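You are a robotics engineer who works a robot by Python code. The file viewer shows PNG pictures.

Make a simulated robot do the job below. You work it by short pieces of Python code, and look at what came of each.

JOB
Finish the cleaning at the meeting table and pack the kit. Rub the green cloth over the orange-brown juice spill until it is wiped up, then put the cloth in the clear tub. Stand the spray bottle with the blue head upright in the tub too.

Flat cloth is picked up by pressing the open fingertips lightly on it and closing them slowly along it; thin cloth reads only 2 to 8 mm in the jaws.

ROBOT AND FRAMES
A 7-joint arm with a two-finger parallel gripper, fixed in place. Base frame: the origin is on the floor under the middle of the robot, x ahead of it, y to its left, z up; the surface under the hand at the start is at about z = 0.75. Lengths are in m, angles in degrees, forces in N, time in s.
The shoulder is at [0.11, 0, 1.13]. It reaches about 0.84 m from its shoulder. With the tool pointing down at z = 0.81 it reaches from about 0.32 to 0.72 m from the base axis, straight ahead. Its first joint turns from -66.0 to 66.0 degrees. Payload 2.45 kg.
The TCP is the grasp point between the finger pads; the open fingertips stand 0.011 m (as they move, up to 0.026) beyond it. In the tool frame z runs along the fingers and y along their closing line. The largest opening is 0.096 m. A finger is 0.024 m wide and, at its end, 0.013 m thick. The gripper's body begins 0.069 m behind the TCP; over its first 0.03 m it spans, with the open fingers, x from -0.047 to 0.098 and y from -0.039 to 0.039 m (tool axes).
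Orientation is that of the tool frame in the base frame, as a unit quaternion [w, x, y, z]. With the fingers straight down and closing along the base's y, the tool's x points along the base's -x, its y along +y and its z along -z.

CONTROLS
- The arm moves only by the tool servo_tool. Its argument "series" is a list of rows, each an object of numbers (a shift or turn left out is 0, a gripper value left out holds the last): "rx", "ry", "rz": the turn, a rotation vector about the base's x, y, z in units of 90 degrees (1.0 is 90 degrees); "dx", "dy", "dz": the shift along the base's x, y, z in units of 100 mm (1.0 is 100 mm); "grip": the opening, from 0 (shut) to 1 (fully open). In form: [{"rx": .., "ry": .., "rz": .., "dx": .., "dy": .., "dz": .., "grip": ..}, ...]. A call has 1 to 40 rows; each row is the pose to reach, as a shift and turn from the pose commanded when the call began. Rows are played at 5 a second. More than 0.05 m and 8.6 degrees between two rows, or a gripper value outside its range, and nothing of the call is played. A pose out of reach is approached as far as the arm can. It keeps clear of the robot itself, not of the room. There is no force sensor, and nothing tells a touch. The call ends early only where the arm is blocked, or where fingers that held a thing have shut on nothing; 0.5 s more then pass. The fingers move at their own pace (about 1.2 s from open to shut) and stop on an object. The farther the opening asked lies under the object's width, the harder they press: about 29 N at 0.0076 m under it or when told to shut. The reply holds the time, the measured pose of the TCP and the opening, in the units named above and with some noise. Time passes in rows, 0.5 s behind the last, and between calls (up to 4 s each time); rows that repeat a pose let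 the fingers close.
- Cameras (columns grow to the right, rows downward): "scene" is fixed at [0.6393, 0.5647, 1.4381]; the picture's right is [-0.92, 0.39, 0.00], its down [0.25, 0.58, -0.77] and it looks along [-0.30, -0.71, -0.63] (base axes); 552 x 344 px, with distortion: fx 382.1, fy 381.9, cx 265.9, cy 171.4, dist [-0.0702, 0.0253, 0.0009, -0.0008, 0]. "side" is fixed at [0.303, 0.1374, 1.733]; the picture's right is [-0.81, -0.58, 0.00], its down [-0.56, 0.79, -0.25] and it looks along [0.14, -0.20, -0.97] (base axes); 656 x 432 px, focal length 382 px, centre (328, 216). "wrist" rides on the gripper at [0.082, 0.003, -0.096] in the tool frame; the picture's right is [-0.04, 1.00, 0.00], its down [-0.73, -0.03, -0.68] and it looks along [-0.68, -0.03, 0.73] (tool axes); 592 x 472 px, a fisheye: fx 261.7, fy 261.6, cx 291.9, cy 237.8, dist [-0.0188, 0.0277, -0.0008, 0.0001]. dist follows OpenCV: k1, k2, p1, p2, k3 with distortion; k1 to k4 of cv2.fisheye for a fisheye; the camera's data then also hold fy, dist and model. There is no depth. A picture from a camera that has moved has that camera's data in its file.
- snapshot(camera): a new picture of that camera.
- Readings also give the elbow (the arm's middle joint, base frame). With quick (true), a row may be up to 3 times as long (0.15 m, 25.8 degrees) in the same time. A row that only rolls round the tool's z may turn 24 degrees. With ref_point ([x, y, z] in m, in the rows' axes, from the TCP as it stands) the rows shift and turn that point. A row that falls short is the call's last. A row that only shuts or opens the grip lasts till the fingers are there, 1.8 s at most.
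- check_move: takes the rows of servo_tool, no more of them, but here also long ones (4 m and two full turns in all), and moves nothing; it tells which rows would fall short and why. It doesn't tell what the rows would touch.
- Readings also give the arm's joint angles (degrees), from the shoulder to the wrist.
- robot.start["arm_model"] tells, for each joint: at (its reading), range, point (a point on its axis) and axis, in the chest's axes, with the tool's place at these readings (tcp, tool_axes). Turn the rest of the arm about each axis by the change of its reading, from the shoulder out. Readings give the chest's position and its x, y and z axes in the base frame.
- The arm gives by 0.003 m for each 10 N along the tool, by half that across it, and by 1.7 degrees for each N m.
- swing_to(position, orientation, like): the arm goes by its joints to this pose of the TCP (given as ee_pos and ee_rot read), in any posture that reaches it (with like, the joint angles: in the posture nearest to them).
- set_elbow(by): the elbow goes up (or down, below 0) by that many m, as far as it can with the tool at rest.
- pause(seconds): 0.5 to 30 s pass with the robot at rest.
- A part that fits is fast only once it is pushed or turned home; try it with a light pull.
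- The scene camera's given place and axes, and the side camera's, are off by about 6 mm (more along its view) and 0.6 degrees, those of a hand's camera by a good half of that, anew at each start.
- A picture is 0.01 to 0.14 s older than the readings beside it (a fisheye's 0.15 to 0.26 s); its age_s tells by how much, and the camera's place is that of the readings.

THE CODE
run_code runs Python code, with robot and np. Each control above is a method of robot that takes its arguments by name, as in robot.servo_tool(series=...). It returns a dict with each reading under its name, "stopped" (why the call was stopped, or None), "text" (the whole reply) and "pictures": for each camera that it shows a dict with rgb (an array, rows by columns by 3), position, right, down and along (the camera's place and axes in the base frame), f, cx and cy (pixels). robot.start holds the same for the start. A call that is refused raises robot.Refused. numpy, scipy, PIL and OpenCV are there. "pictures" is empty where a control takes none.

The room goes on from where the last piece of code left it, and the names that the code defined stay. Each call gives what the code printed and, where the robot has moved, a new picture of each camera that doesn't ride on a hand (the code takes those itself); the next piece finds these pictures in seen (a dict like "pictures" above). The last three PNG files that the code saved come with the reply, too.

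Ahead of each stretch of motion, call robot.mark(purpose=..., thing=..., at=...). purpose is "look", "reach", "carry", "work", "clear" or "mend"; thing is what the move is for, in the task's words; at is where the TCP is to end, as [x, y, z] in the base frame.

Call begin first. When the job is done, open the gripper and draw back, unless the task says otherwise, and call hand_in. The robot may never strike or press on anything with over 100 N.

Request:
begin()

```text
The code runs in /workdir/runs/start0.
clock: 0.0
ee_pos: [0.4285, -0.1735, 1.0838]
ee_rot: [0.0, 0.0, 1.0, 0.0]
gripper_width: 0.0959
joint angles: [28.7, 12.6, 0.1, 110.3, 0.0, 57.2, -28.5]
elbow: [0.1961, -0.0482, 1.4398]
chest position: [0.111, 0.0001, 1.1296]
chest axes: [[1.0, 0.0, 0.0], [0.0, 1.0, 0.0], [0.0, 0.0, 1.0]]
at 0 s; pictures: scene, side
```

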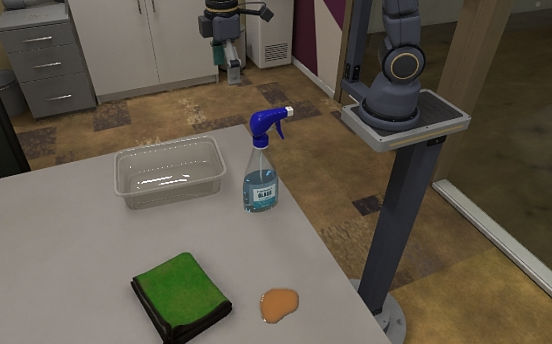

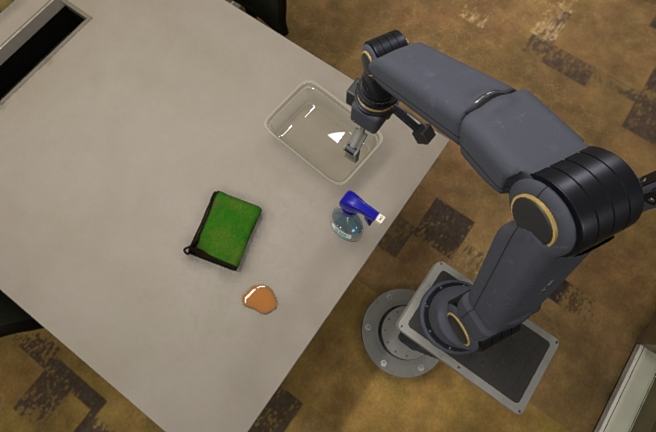

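```python
import cv2, json
from PIL import Image
print(robot.start.keys())
print(robot.start['arm_model'])
P=robot.start['pictures']
for k,v in P.items(): print(k,{a:b for a,b in v.items() if a!='rgb'})
w=robot.snapshot(camera='wrist')
print(w['text'])
W0=w['pictures']['wrist']
print({a:b for a,b in W0.items() if a!='rgb'})
def save(pic,name,box=None,s=3):
    im=pic['rgb'] if isinstance(pic,dict) else pic
    if box: im=im[box[1]:box[3],box[0]:box[2]]
    im=cv2.resize(np.ascontiguousarray(im),None,fx=s,fy=s,interpolation=cv2.INTER_CUBIC)
    Image.fromarray(im).save(name)
save(P['scene'],'a.png');save(P['side'],'b.png',s=2.5);save(W0,'c.png',s=2)
```

```text
dict_keys(['stopped', 'text', 'clock', 'ee_pos', 'ee_rot', 'gripper_width', 'joint angles', 'elbow', 'chest position', 'chest axes', 'pictures', 'arm_model'])
{'at': [28.65, 12.56, 0.12, 110.25, -0.03, 57.19, -28.52], 'range': [[-64.0, 64.0], [-84.0, 118.0], [-147.0, 147.0], [2.0, 147.0], [-164.0, 164.0], [-115.0, 115.0], [-172.0, 172.0]], 'point': [[0.0, 0.0, -0.116], [0.0, 0.0, 0.0], [0.0185, -0.0101, 0.0944], [0.0853, -0.0466, 0.3086], [0.1689, -0.092, 0.2804], [0.3183, -0.1732, 0.1707], [0.3183, -0.1732, 0.1057]], 'axis': [[0.0, 0.0, -1.0], [0.4795, 0.8775, 0.0], [0.1908, -0.1042, 0.9761], [0.4777, 0.8785, 0.0004], [0.7385, -0.4013, -0.5419], [0.4775, 0.8787, 0.0], [0.0, -0.0001, -1.0]], 'slides': [False, False, False, False, False, False, False], 'tcp': [0.3183, -0.1732, -0.0459], 'tool_axes': [[-1.0, 0.0, 0.0], [0.0, 1.0, -0.0001], [0.0, -0.0001, -1.0]]}
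scene {'position': array([0.6393, 0.5647, 1.4381]), 'right': array([-0.9212,  0.389 ,  0.    ]), 'down': array([ 0.2469,  0.5847, -0.7728]), 'along': array([-0.3006, -0.7119, -0.6347]), 'f': 382.1, 'cx': 265.9, 'cy': 171.4, 'fy': 381.9, 'dist': array([-0.0702,  0.0253,  0.0009, -0.0008,  0.    ]), 'model': 'radial', 'age_s': 0.062}
wrist {'position': array([ 0.346 , -0.1703,  1.1804]), 'right': array([ 0.0388,  0.9993, -0.0011]), 'down': array([ 0.7332, -0.0278,  0.6795]), 'along': array([ 0.679 , -0.0271, -0.7337]), 'f': 261.7, 'cx': 291.9, 'cy': 237.8, 'fy': 261.6, 'dist': array([-0.0188,  0.0277, -0.0008,  0.0001]), 'model': 'fisheye', 'age_s': 0.213}
side {'position': array([0.303 , 0.1374, 1.733 ]), 'right': array([-0.8132, -0.582 ,  0.    ]), 'down': array([-0.5637,  0.7877, -0.2485]), 'along': array([ 0.1446, -0.2021, -0.9686]), 'f': 381.6, 'cx': 328.0, 'cy': 216.0, 'age_s': 0.119}
taken
{'position': array([ 0.346 , -0.1703,  1.1804]), 'right': array([ 0.0388,  0.9993, -0.0011]), 'down': array([ 0.7332, -0.0278,  0.6795]), 'along': array([ 0.679 , -0.0271, -0.7337]), 'f': 261.7, 'cx': 291.9, 'cy': 237.8, 'fy': 261.6, 'dist': array([-0.0188,  0.0277, -0.0008,  0.0001]), 'model': 'fisheye', 'age_s': 0.213}
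at 0 s; pictures: a.png, b.png, c.png
```

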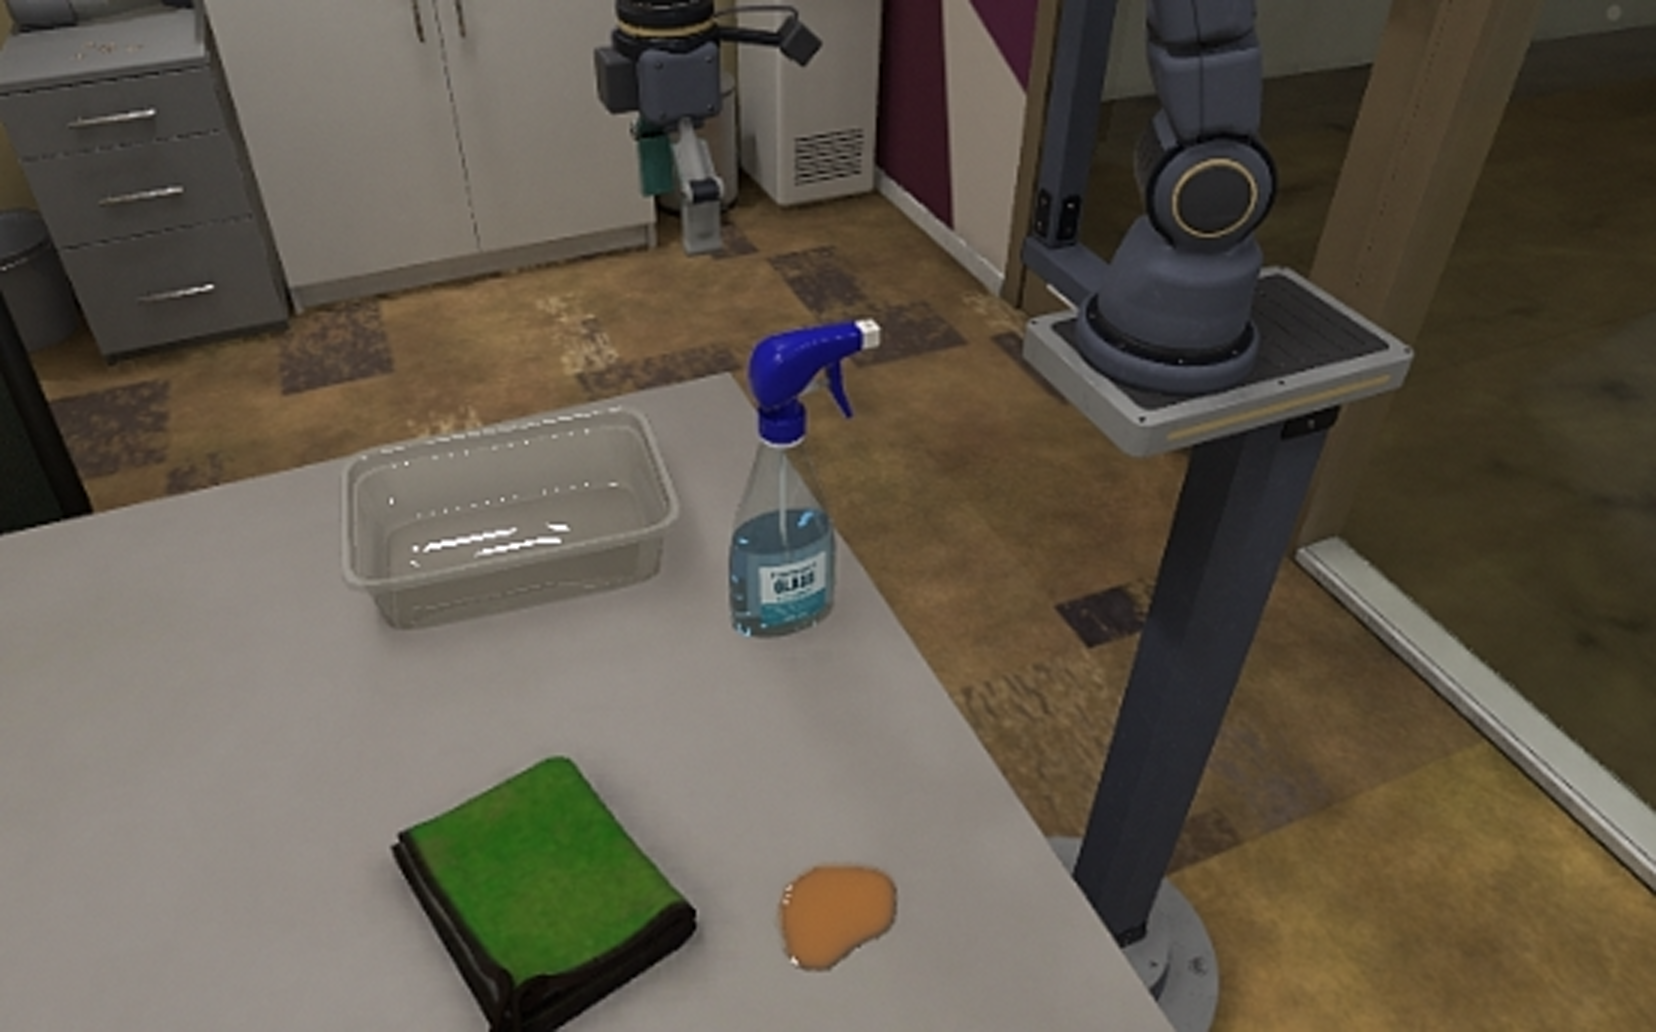

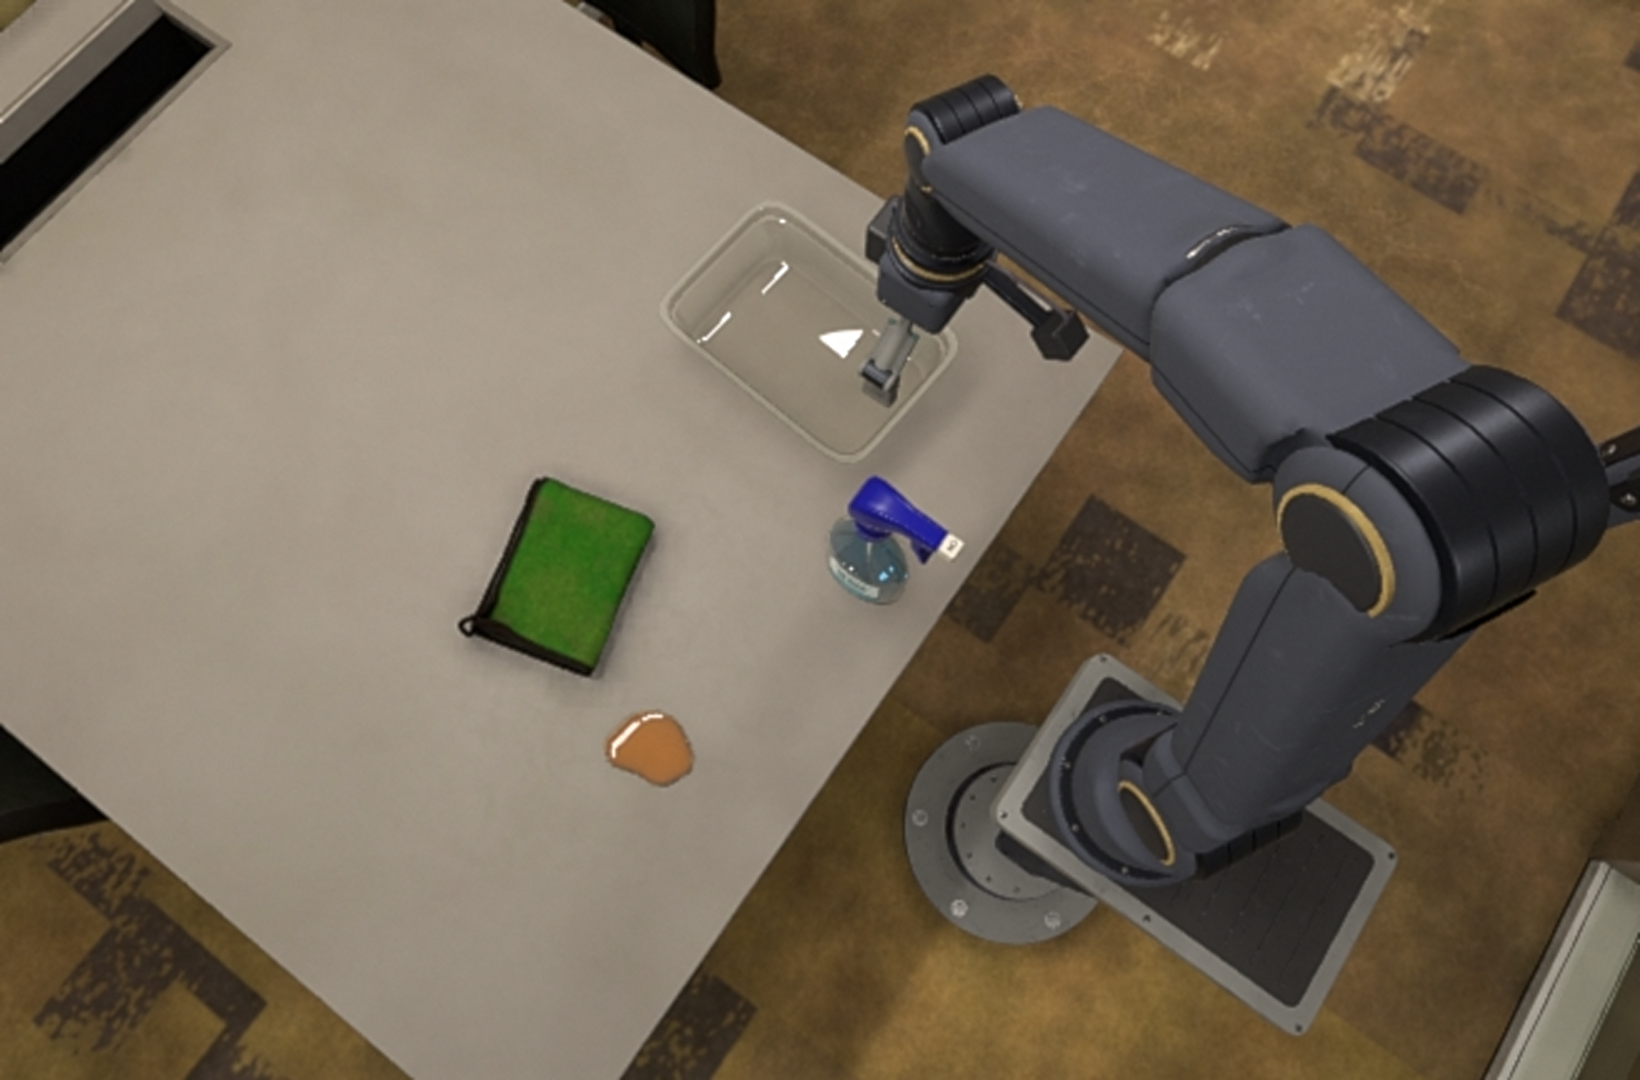

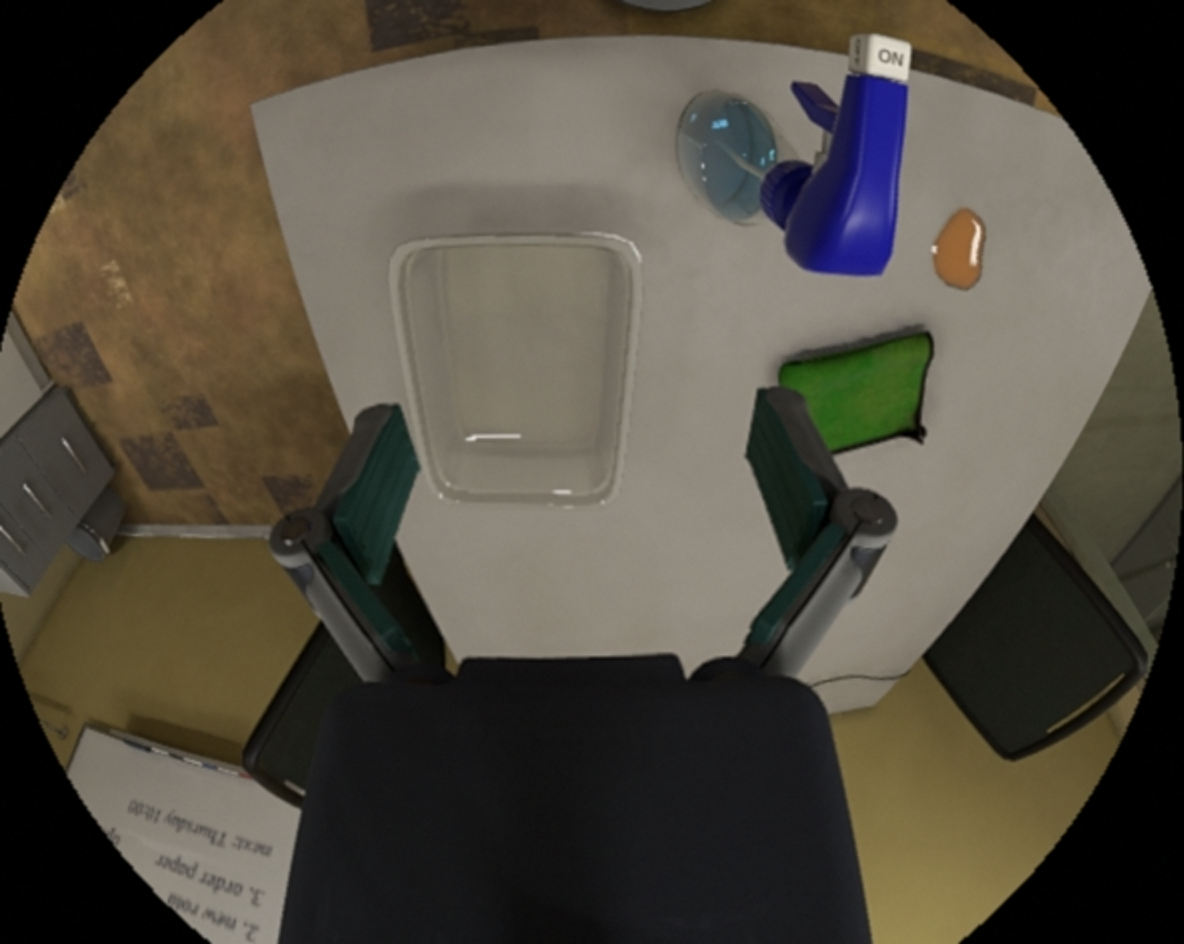

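```python
def ray(c,u,v):
    K=np.array([[c['f'],0,c['cx']],[0,c.get('fy',c['f']),c['cy']],[0,0,1.]])
    p=np.array([[[u,v]]],float)
    m=c.get('model')
    if m=='fisheye':
        x=(u-c['cx'])/c['f'];y=(v-c['cy'])/c['fy'];td=np.hypot(x,y);t=td;k=c['dist']
        for i in range(30):
            t=td/(1+k[0]*t**2+k[1]*t**4+k[2]*t**6+k[3]*t**8)
        d=np.array([x/td*np.sin(t),y/td*np.sin(t),np.cos(t)])
    elif m=='radial':
        q=cv2.undistortPoints(p,K,np.array(c['dist']))[0,0];d=np.array([q[0],q[1],1])
    else: d=np.array([(u-c['cx'])/c['f'],(v-c['cy'])/c['f'],1])
    d=d[0]*np.array(c['right'])+d[1]*np.array(c['down'])+d[2]*np.array(c['along'])
    return np.array(c['position']),d/np.linalg.norm(d)
def onz(c,u,v,z=0.75):
    o,d=ray(c,u,v);return o+d*(z-o[2])/d[2]
def proj(c,p):
    d=np.array(p)-c['position'];q=np.array([d@c['right'],d@c['down'],d@c['along']])
    m=c.get('model')
    if m=='fisheye':
        r=np.hypot(q[0],q[1]);t=np.arctan2(r,q[2]);k=c['dist'];td=t*(1+k[0]*t**2+k[1]*t**4+k[2]*t**6+k[3]*t**8)
        return np.array([c['cx']+c['f']*td*q[0]/r,c['cy']+c['fy']*td*q[1]/r])
    x,y=q[0]/q[2],q[1]/q[2]
    if m=='radial':
        k1,k2,p1,p2,k3=c['dist'];r2=x*x+y*y;f=1+k1*r2+k2*r2*r2+k3*r2**3
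        x,y=x*f+2*p1*x*y+p2*(r2+2*x*x),y*f+p1*(r2+2*y*y)+2*p2*x*y
    return np.array([c['cx']+c['f']*x,c['cy']+c.get('fy',c['f'])*y])
def tri(*obs):
    A=np.zeros((3,3));b=np.zeros(3);R=[]
    for c,u,v in obs:
        o,d=ray(c,u,v);M=np.eye(3)-np.outer(d,d);A+=M;b+=M@o;R.append((o,M))
    p=np.linalg.solve(A,b)
    return p.round(4),[round(float(np.linalg.norm(M@(p-o))),4) for o,M in R]
def crop(pic,name,box,s=8,step=10,pts=None,gain=1.0):
    im=pic['rgb'][box[1]:box[3],box[0]:box[2]]
    im=cv2.resize(np.ascontiguousarray(im),None,fx=s,fy=s,interpolation=cv2.INTER_CUBIC)
    if gain!=1: im=(255*(im/255.)**(1/gain)).astype(np.uint8)
    im=im.copy()
    for u in range((box[0]//step+1)*step,box[2],step):
        x=int((u-box[0]+.5)*s);cv2.line(im,(x,0),(x,8),(255,255,0),1);cv2.putText(im,str(u),(x-12,20),0,.4,(255,255,0),1)
        for v in range((box[1]//step+1)*step,box[3],step):
            y=int((v-box[1]+.5)*s);cv2.circle(im,(x,y),1,(255,255,0),-1)
    for v in range((box[1]//step+1)*step,box[3],step):
        y=int((v-box[1]+.5)*s);cv2.line(im,(0,y),(8,y),(255,255,0),1);cv2.putText(im,str(v),(10,y+4),0,.4,(255,255,0),1)
    if pts is not None:
        for p in pts:
            u,v=proj(pic,p);cv2.circle(im,(int((u-box[0]+.5)*s),int((v-box[1]+.5)*s)),3,(255,0,0),-1)
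    Image.fromarray(im).save(name)
S0=P['scene'];D0=P['side']
crop(S0,'a.png',(120,240,310,344),7,gain=1.5);crop(D0,'b.png',(170,180,290,325),8,gain=1.5);crop(W0,'c.png',(380,95,505,235),8,gain=1.5)
```

```text
at 0 s; pictures: a.png, b.png, c.png
```

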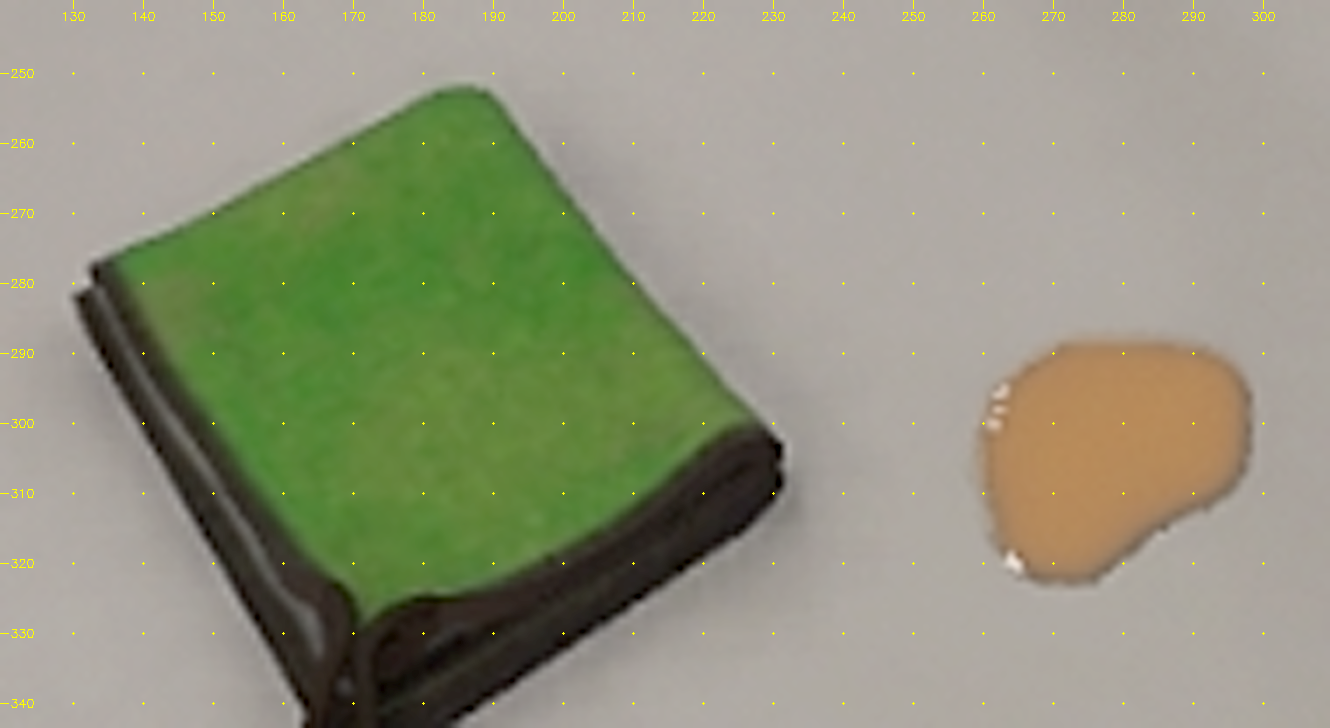

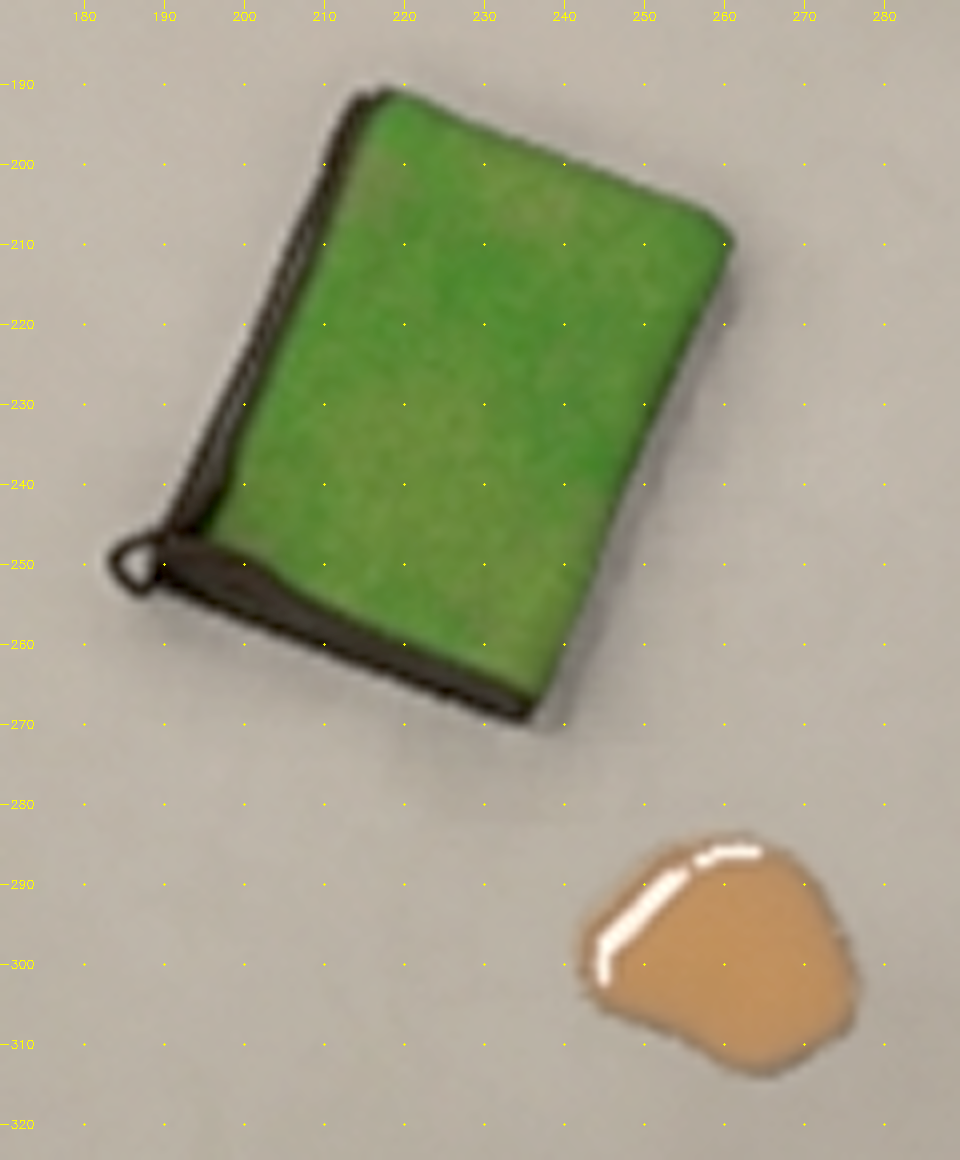

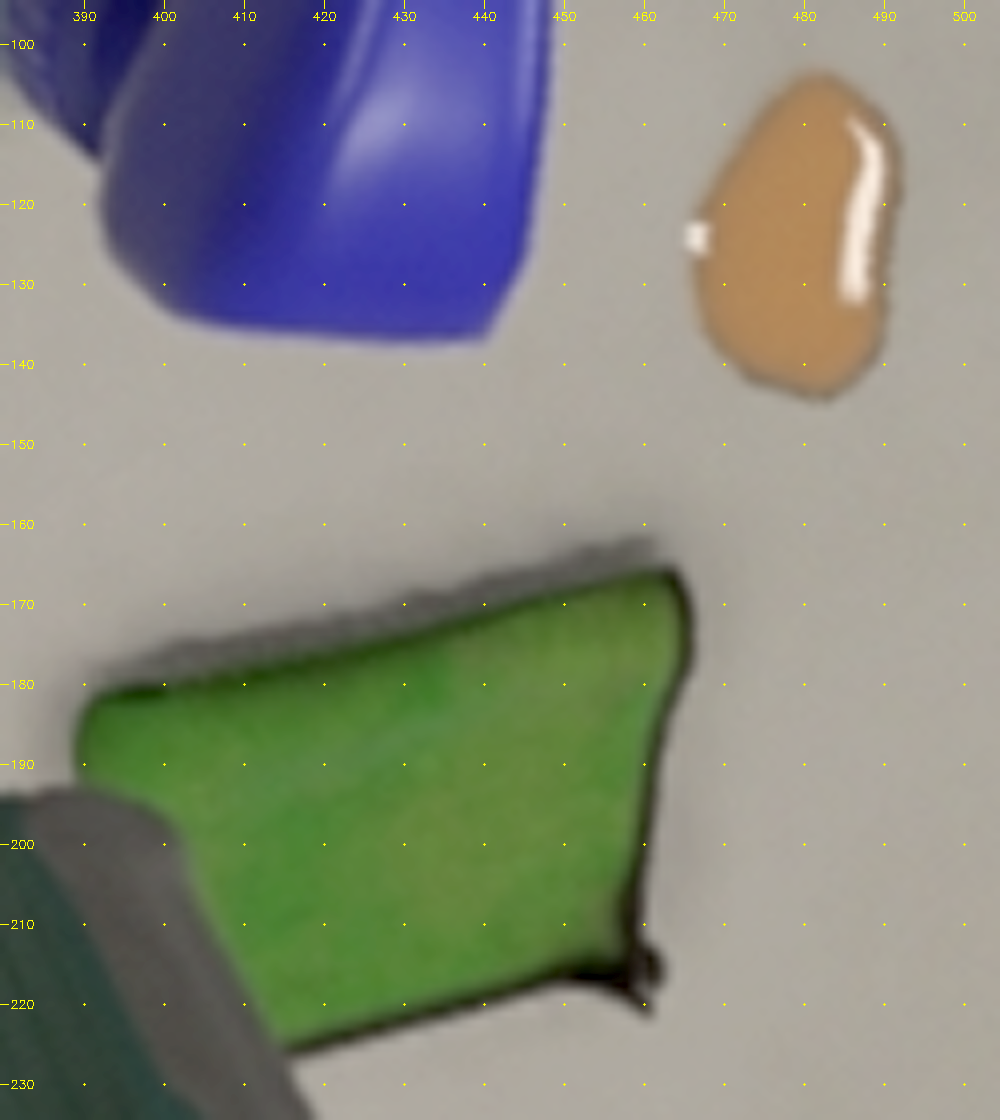

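```python
np.set_printoptions(precision=4,suppress=True)
def spillmask(pic,box):
    im=pic['rgb'].astype(float);m=np.zeros(im.shape[:2],bool)
    r,g,b=im[...,0],im[...,1],im[...,2]
    mm=((r-b)/(r+1)>0.33)|(b>200)
    m[box[1]:box[3],box[0]:box[2]]=mm[box[1]:box[3],box[0]:box[2]]
    from scipy import ndimage as ni
    return ni.binary_fill_holes(ni.binary_closing(m,iterations=2))
obs=[]
for c,b in [(S0,(255,283,303,327)),(D0,(238,280,280,318)),(W0,(463,100,496,148))]:
    m=spillmask(c,b);v,u=np.nonzero(m);obs.append((c,u.mean(),v.mean()))
    pts=np.array([onz(c,a,b_) for a,b_ in zip(u,v)]);print(pts.mean(0),pts.min(0),pts.max(0))
print(tri(*obs),tri(*obs[:2]),tri(obs[0],obs[2]),tri(*obs[1:]))
print('corner near,+y top',tri((S0,229,302),(D0,236.5,267),(W0,464,167)))
print('corner near,-y top',tri((S0,188,253),(D0,260,208),(W0,391,184)))
print('corner far,-y top',tri((S0,134,277),(D0,217,191)))
print('green tip far,+y',tri((S0,171.5,329),(D0,195.5,246.5),(W0,457,214)))
print('bottom near +y',onz(S0,229,313),'bottom far -y',onz(S0,130.5,282),onz(S0,162,341),onz(S0,185,343))
for uv in [(214,191),(261,209),(236,270),(189,251)]: print(onz(D0,*uv,0.765))
crop(S0,'a.png',(105,95,305,220),7,gain=1.3);crop(D0,'b.png',(255,70,395,250),6,gain=1.3);crop(W0,'c.png',(185,10,465,260),5,gain=1.3)
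```

```text
[0.4541 0.1877 0.75  ] [0.4087 0.1509 0.75  ] [0.4944 0.2225 0.75  ]
[0.4639 0.2076 0.75  ] [0.4187 0.1708 0.75  ] [0.5049 0.2429 0.75  ]
[0.459  0.1897 0.75  ] [0.4165 0.1556 0.75  ] [0.4993 0.2243 0.75  ]
(array([0.4595, 0.1965, 0.7531]), [0.007, 0.0114, 0.0077]) (array([0.4606, 0.2046, 0.7785]), [0.0018, 0.0018]) (array([0.4566, 0.1884, 0.7519]), [0.0019, 0.0019]) (array([0.4665, 0.2095, 0.7256]), [0.0013, 0.0013])
corner near,+y top (array([0.5496, 0.1686, 0.7756]), [0.0065, 0.0112, 0.0076])
corner near,-y top (array([0.5961, 0.0147, 0.772 ]), [0.0065, 0.0109, 0.0071])
corner far,-y top (array([0.7077, 0.0561, 0.8072]), [0.0018, 0.0018])
green tip far,+y (array([0.6633, 0.1878, 0.7847]), [0.0072, 0.0114, 0.008])
bottom near +y [0.551  0.1691 0.75  ] bottom far -y [0.721  0.0214 0.75  ] [0.685 0.176 0.75 ] [0.6461 0.196  0.75  ]
[0.7345 0.0562 0.765 ]
[0.6019 0.0226 0.765 ]
[0.5546 0.1853 0.765 ]
[0.6829 0.2176 0.765 ]
at 0 s; pictures: a.png, b.png, c.png
```

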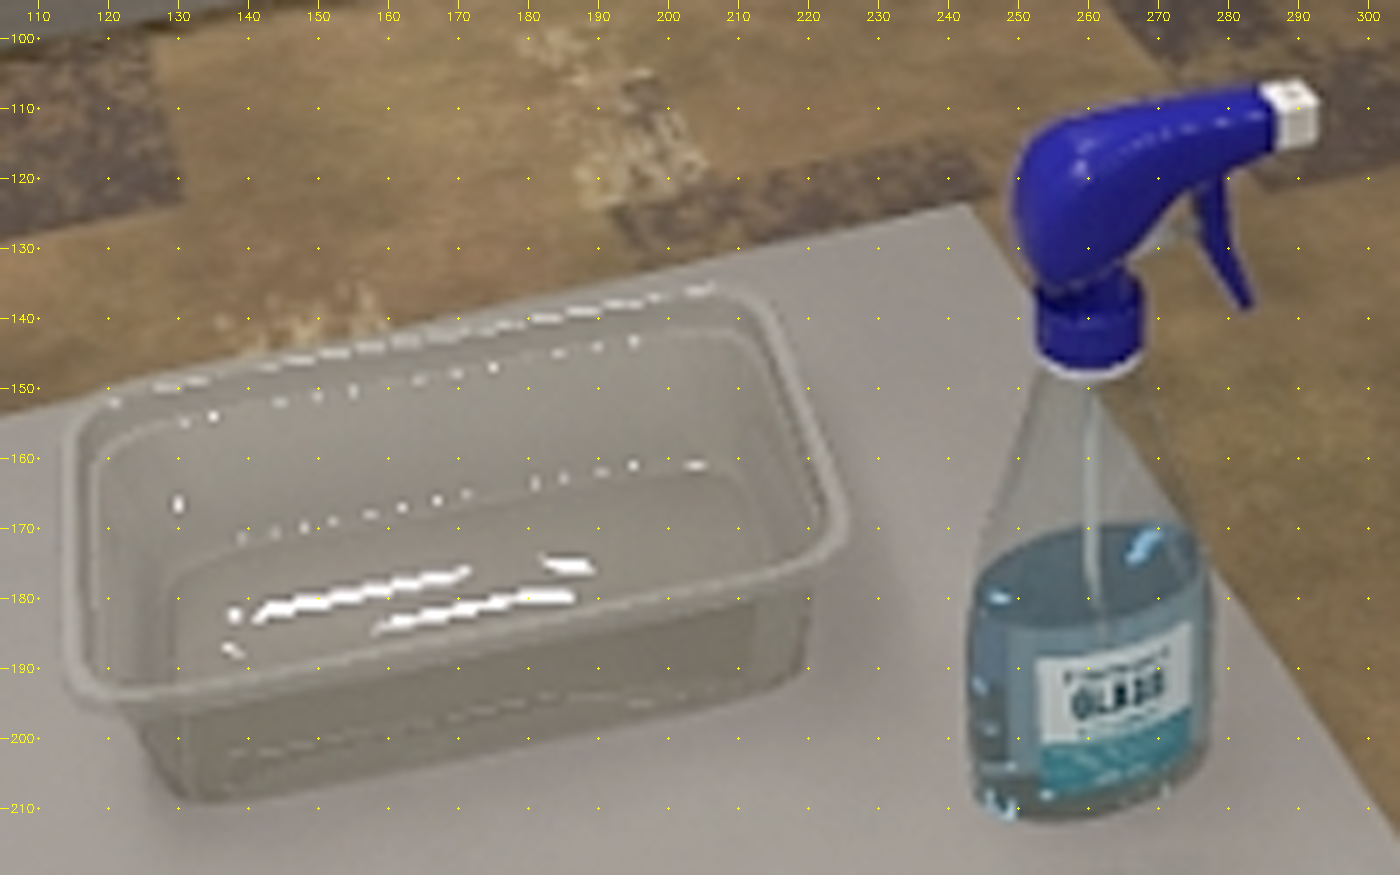

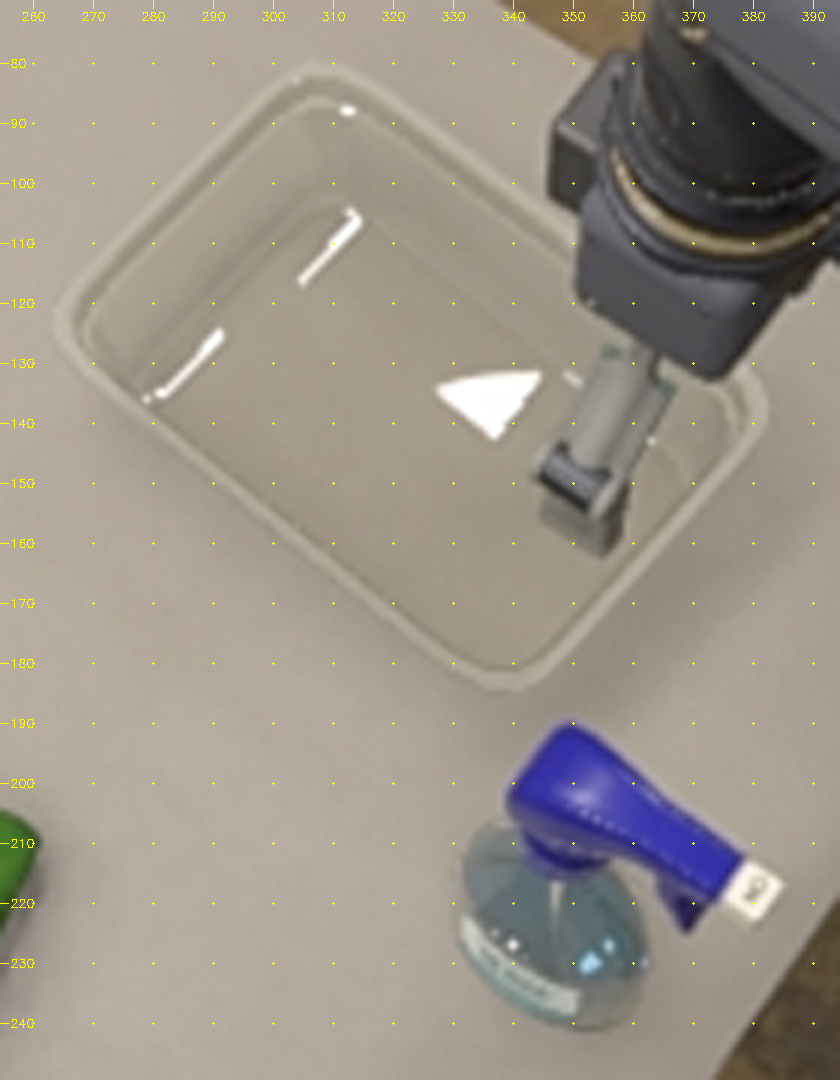

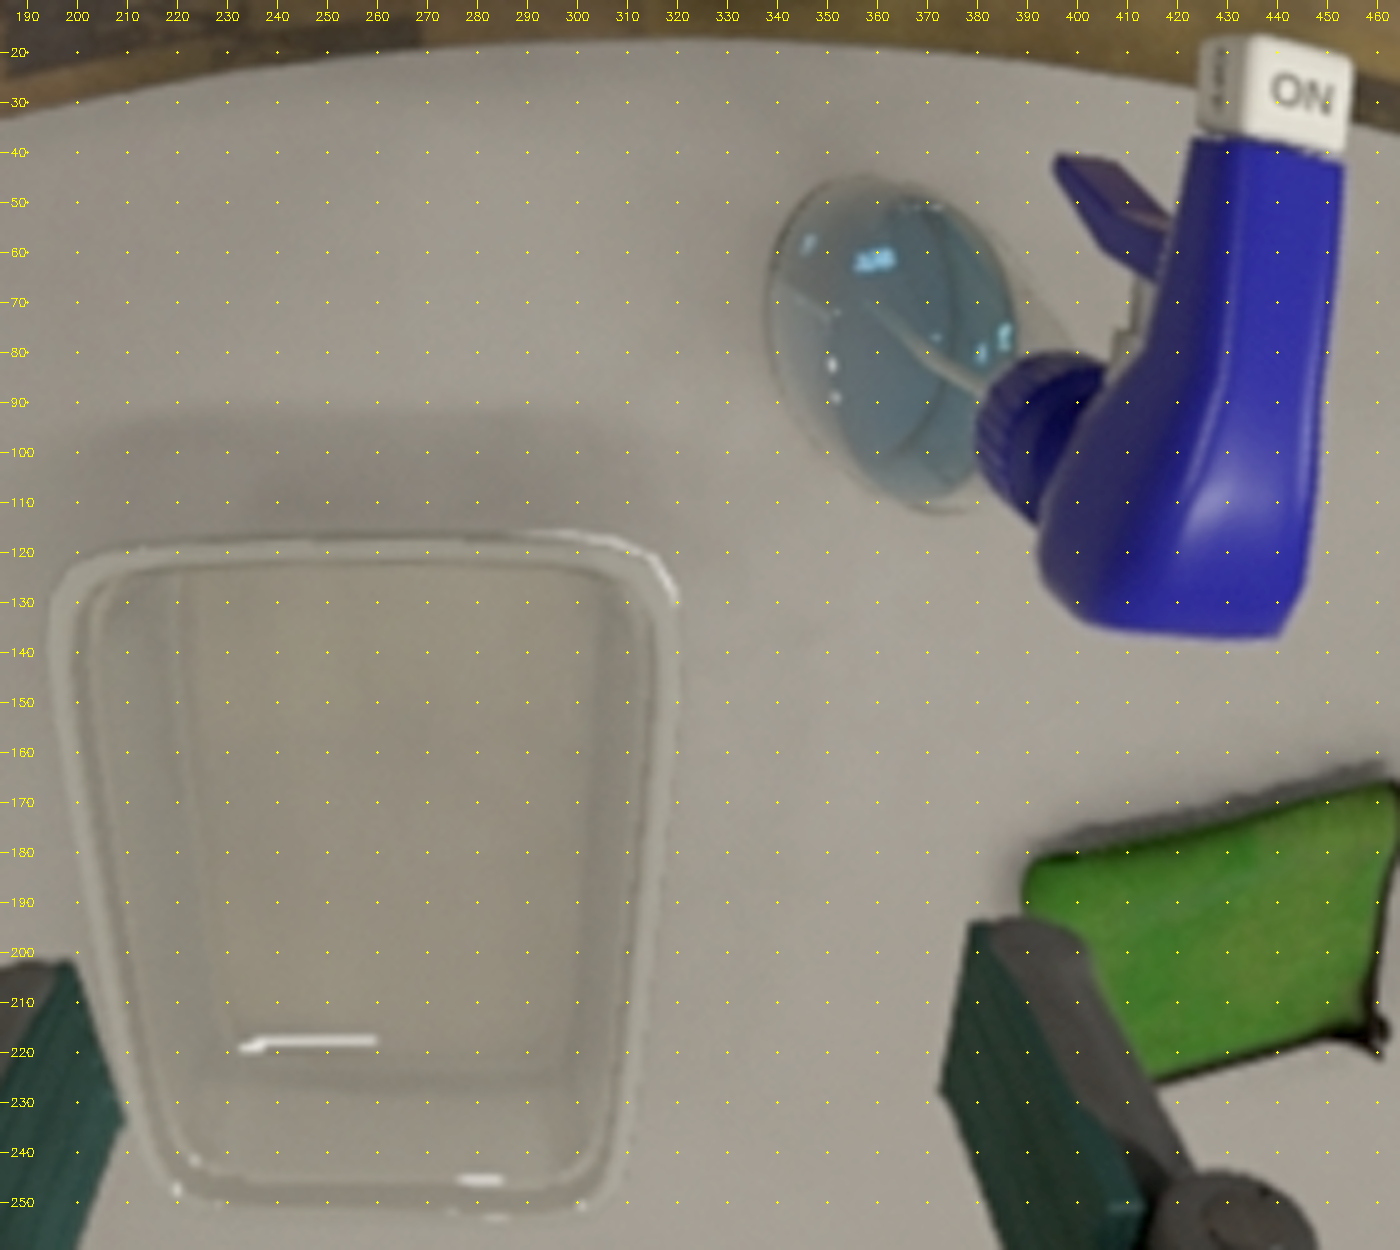

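```python
tcp=np.array(robot.start['ee_pos'])
fp=[tcp+np.array([sx*.012,sy*yy,-.011]) for sx in(-1,1) for sy in(-1,1) for yy in (.048,.061)]
crop(S0,'a.png',(190,0,290,130),8,gain=1.3,pts=fp);crop(D0,'b.png',(330,100,470,190),8,gain=1.3,pts=fp);crop(W0,'c.png',(110,30,430,310),4,step=20,gain=1.3,pts=fp)
```

```text
at 0 s; pictures: a.png, b.png, c.png
```

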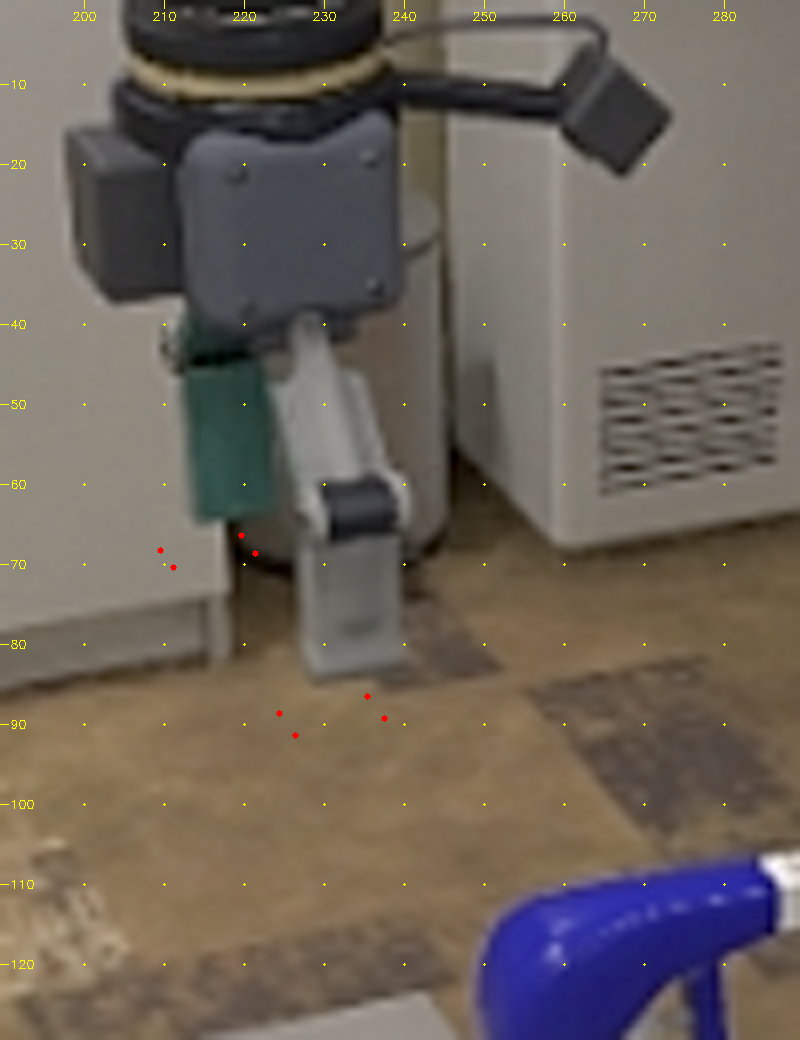

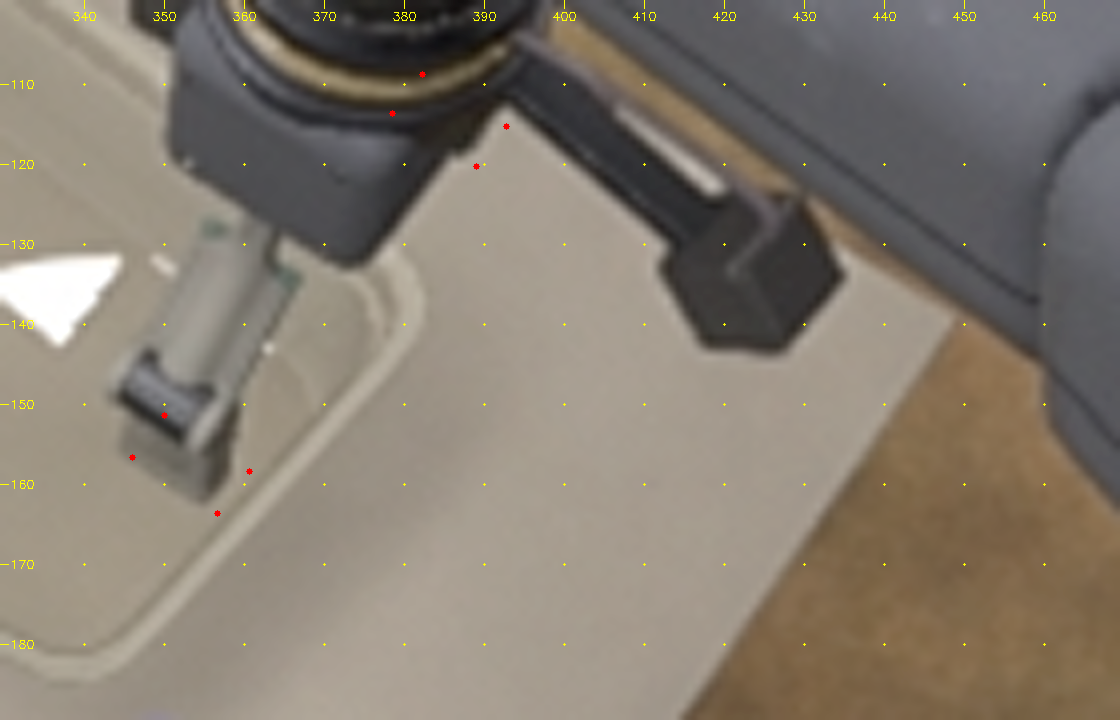

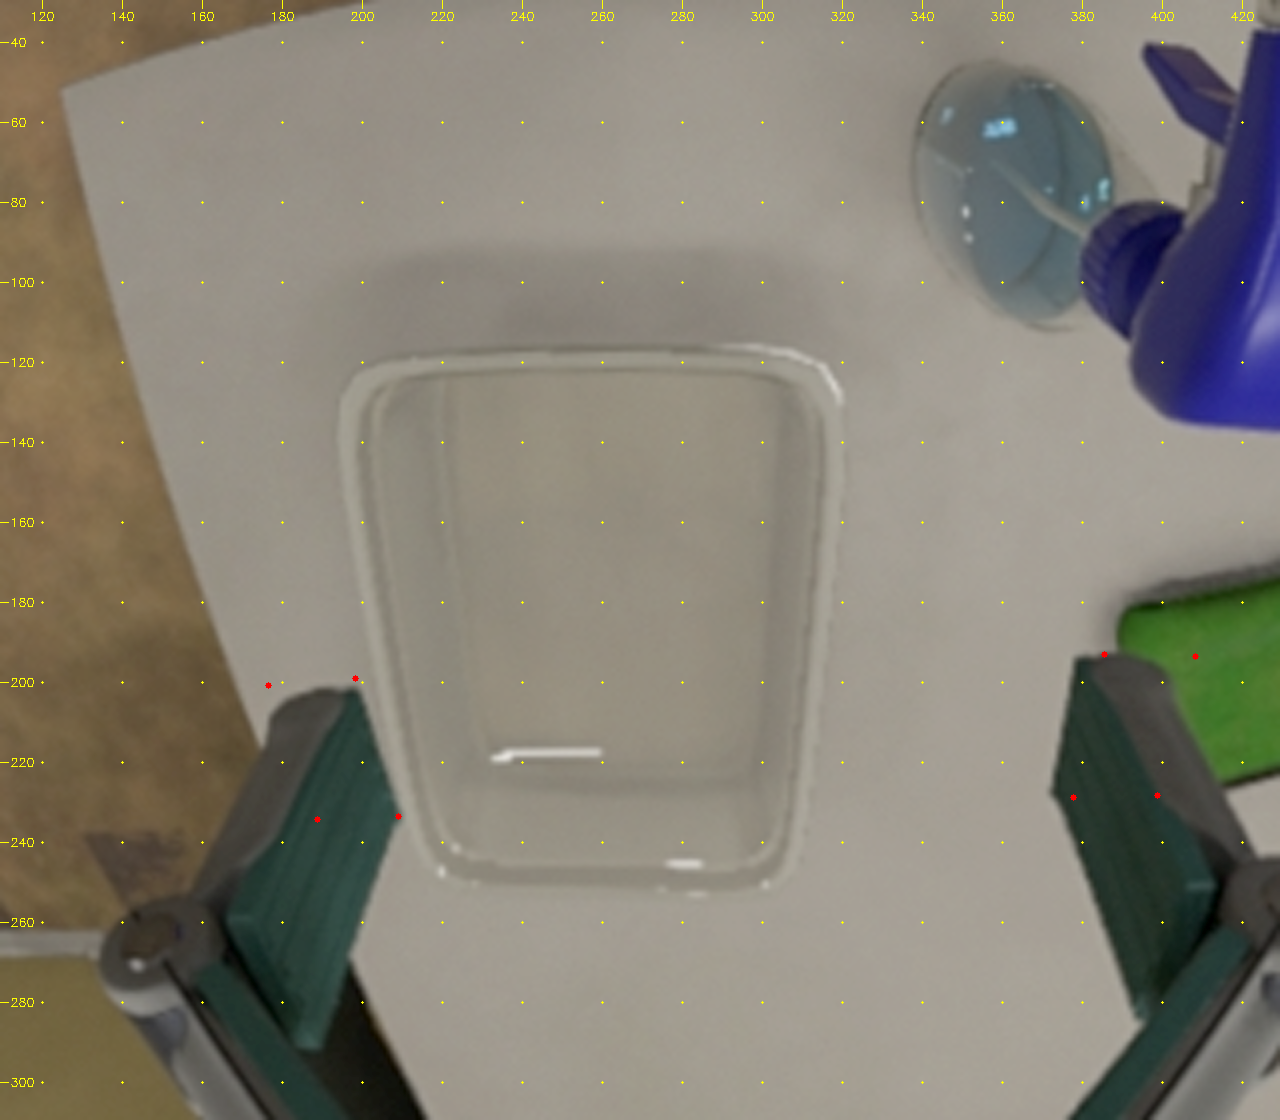

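```python
from scipy.spatial.transform import Rotation as Ro
from scipy.optimize import least_squares
def adj(c,x):
    c=dict(c);A=np.array([c['right'],c['down'],c['along']]).T
    c['position']=np.array(c['position'])+A@x[:3]
    B=A@Ro.from_rotvec(x[3:6]).as_matrix()
    c['right'],c['down'],c['along']=B.T
    return c
IDX={'S':0,'D':1,'W':2}
# features: dict(obs=[(cam id,pic,u,v,sigma)], known=(xyz,sig) , table=bool)
F=[]
def feat(name,o,known=None,table=None): F.append(dict(name=name,obs=o,known=known,table=table))
feat('spill',[('S',)+obs[0]+(.6,),('D',)+obs[1]+(.6,),('W',)+obs[2]+(.6,)],table=0.001)
feat('tcorner',[('S',S0,243,123.5,.7),('D',D0,449,139.3,.7),('W',W0,124.7,52,.7)],table=0.)
feat('ON',[('S',S0,288.6,108,1),('D',D0,380.3,218,.8),('W',W0,444.5,28.3,1)])
feat('trig',[('S',S0,282.5,138.5,1),('D',D0,369.5,223,1.5),('W',W0,401.5,41,1.5)])
feat('c1',[('S',S0,229,302,1.5),('D',D0,236.5,267,1.5),('W',W0,464,168,1.5)])
feat('c3',[('S',S0,171.5,329,1),('D',D0,195.5,246.5,1),('W',W0,457,214,1)])
tcp0=np.array(robot.start['arm_model']['tcp'])+np.array(robot.start['chest position']);print(tcp0,tcp)
t0=(tcp0+tcp)/2
feat('fR',[('S',S0,218.8,63.7,.7),('W',W0,204.3,218.5,1.5)],known=(t0+[0,-.047,-.011],.0015))
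feat('fL',[('W',W0,375.5,211.5,1.5)],known=(t0+[0,.047,-.011],.0015))
feat('fLo',[('S',S0,233.8,83.3,.8),('D',D0,349.8,159.2,1)],known=(t0+[0,.057,-.009],.0025))
def bundle():
    p0=[]
    for f in F:
        p0.append(f['known'][0] if f['known'] else tri(*[o[1:4] for o in f['obs']])[0])
    x0=np.r_[np.zeros(18),.75,np.ravel(p0)]
    def res(x):
        r=[]
        for i,s in enumerate((1,1,.6)):
            r+=list(x[6*i:6*i+3]/(s*np.array([.004,.004,.007])))+list(x[6*i+3:6*i+6]/(s*np.radians(.45)))
        r.append((x[18]-.75)/.004)
        for j,f in enumerate(F):
            p=x[19+3*j:22+3*j]
            for k,c,u,v,s in f['obs']:
                i=IDX[k];r+=list((proj(adj(c,x[6*i:6*i+6]),p)-[u,v])/s)
            if f['known']: r+=list((p-f['known'][0])/f['known'][1])
            if f['table'] is not None: r.append((p[2]-x[18]-f['table'])/.0007)
        return np.array(r)
    s=least_squares(res,x0,x_scale=.01);x=s.x
    sd=np.sqrt(np.diag(np.linalg.inv(s.jac.T@s.jac)))
    print('cost',s.cost,len(s.fun)-len(x),'table',x[18],sd[18])
    for i in range(3): print(x[6*i:6*i+3],np.degrees(x[6*i+3:6*i+6]))
    for j,f in enumerate(F): print(f['name'],x[19+3*j:22+3*j],sd[19+3*j:22+3*j])
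    return x
X=bundle()
def cS(c): return adj(c,X[0:6])
def cD(c): return adj(c,X[6:12])
def cW(c): return adj(c,X[12:18])
S,D,W=cS(S0),cD(D0),cW(W0)
zt=X[18]
print('cloth');
print(tri((S,188,253),(D,260,208),(W,391,184)),tri((S,134,277),(D,217,191)))
print('bottom near +y',onz(S,229,313,zt),'bottom far -y',onz(S,130.5,282,zt),onz(S,162,341,zt),onz(S,185,343,zt))
for uv in [(214,190),(262,208),(236,270.5),(188,251.5)]: print(onz(D,*uv,zt+.015))
print('tub rim')
print(tri((S,117,193),(D,265.5,123),(W,304,248)),tri((S,223,172),(D,339,183),(W,315,122)),tri((S,211,137),(D,381,136),(W,200,124)),tri((S,118,153),(D,307,81.5),(W,221,247.5)))
```

```text
[ 0.4293 -0.1731  1.0837] [ 0.4285 -0.1735  1.0838]
cost 8.86840611128777 30 table 0.7476138087790218 0.0027481329492801995
[0.0011 0.0036 0.0004] [-0.5241 -0.3846 -0.5459]
[ 0.0024 -0.0008  0.0108] [ 0.1572  0.1952 -0.2111]
[ 0.0016  0.0008 -0.0052] [ 0.0036 -0.1194  0.3811]
spill [0.4602 0.1979 0.7486] [0.0023 0.0027 0.0027]
tcorner [ 0.3039 -0.4503  0.7476] [0.0023 0.0035 0.0028]
ON [ 0.3245 -0.0721  1.0171] [0.0016 0.0016 0.0022]
trig [ 0.3366 -0.0712  0.9418] [0.0019 0.0018 0.0028]
c1 [0.5514 0.1704 0.7705] [0.0029 0.0032 0.0043]
c3 [0.6655 0.1895 0.7785] [0.0029 0.003  0.0036]
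fR [ 0.4291 -0.2214  1.0732] [0.0012 0.0012 0.0012]
fL [ 0.4289 -0.126   1.0729] [0.0012 0.0012 0.0013]
fLo [ 0.4293 -0.1156  1.0745] [0.0015 0.0019 0.0018]
cloth
(array([0.5994, 0.0156, 0.762 ]), [0.0032, 0.0026, 0.0007]) (array([0.716 , 0.0466, 0.7752]), [0.0014, 0.0014])
bottom near +y [0.5561 0.1796 0.7476] bottom far -y [0.7266 0.0357 0.7476] [0.6892 0.1879 0.7476] [0.6504 0.2072 0.7476]
[0.7311 0.0473 0.7626]
[0.5977 0.012  0.7626]
[0.5498 0.1779 0.7626]
[0.6787 0.2117 0.7626]
tub rim
(array([ 0.7127, -0.1639,  0.8227]), [0.0035, 0.0023, 0.0057]) (array([ 0.4603, -0.1418,  0.8265]), [0.0015, 0.0028, 0.0042]) (array([ 0.4472, -0.3084,  0.8227]), [0.0019, 0.0038, 0.002]) (array([ 0.6977, -0.3264,  0.8243]), [0.0005, 0.0013, 0.0011])
at 0 s; pictures: none, as the robot has not moved
```

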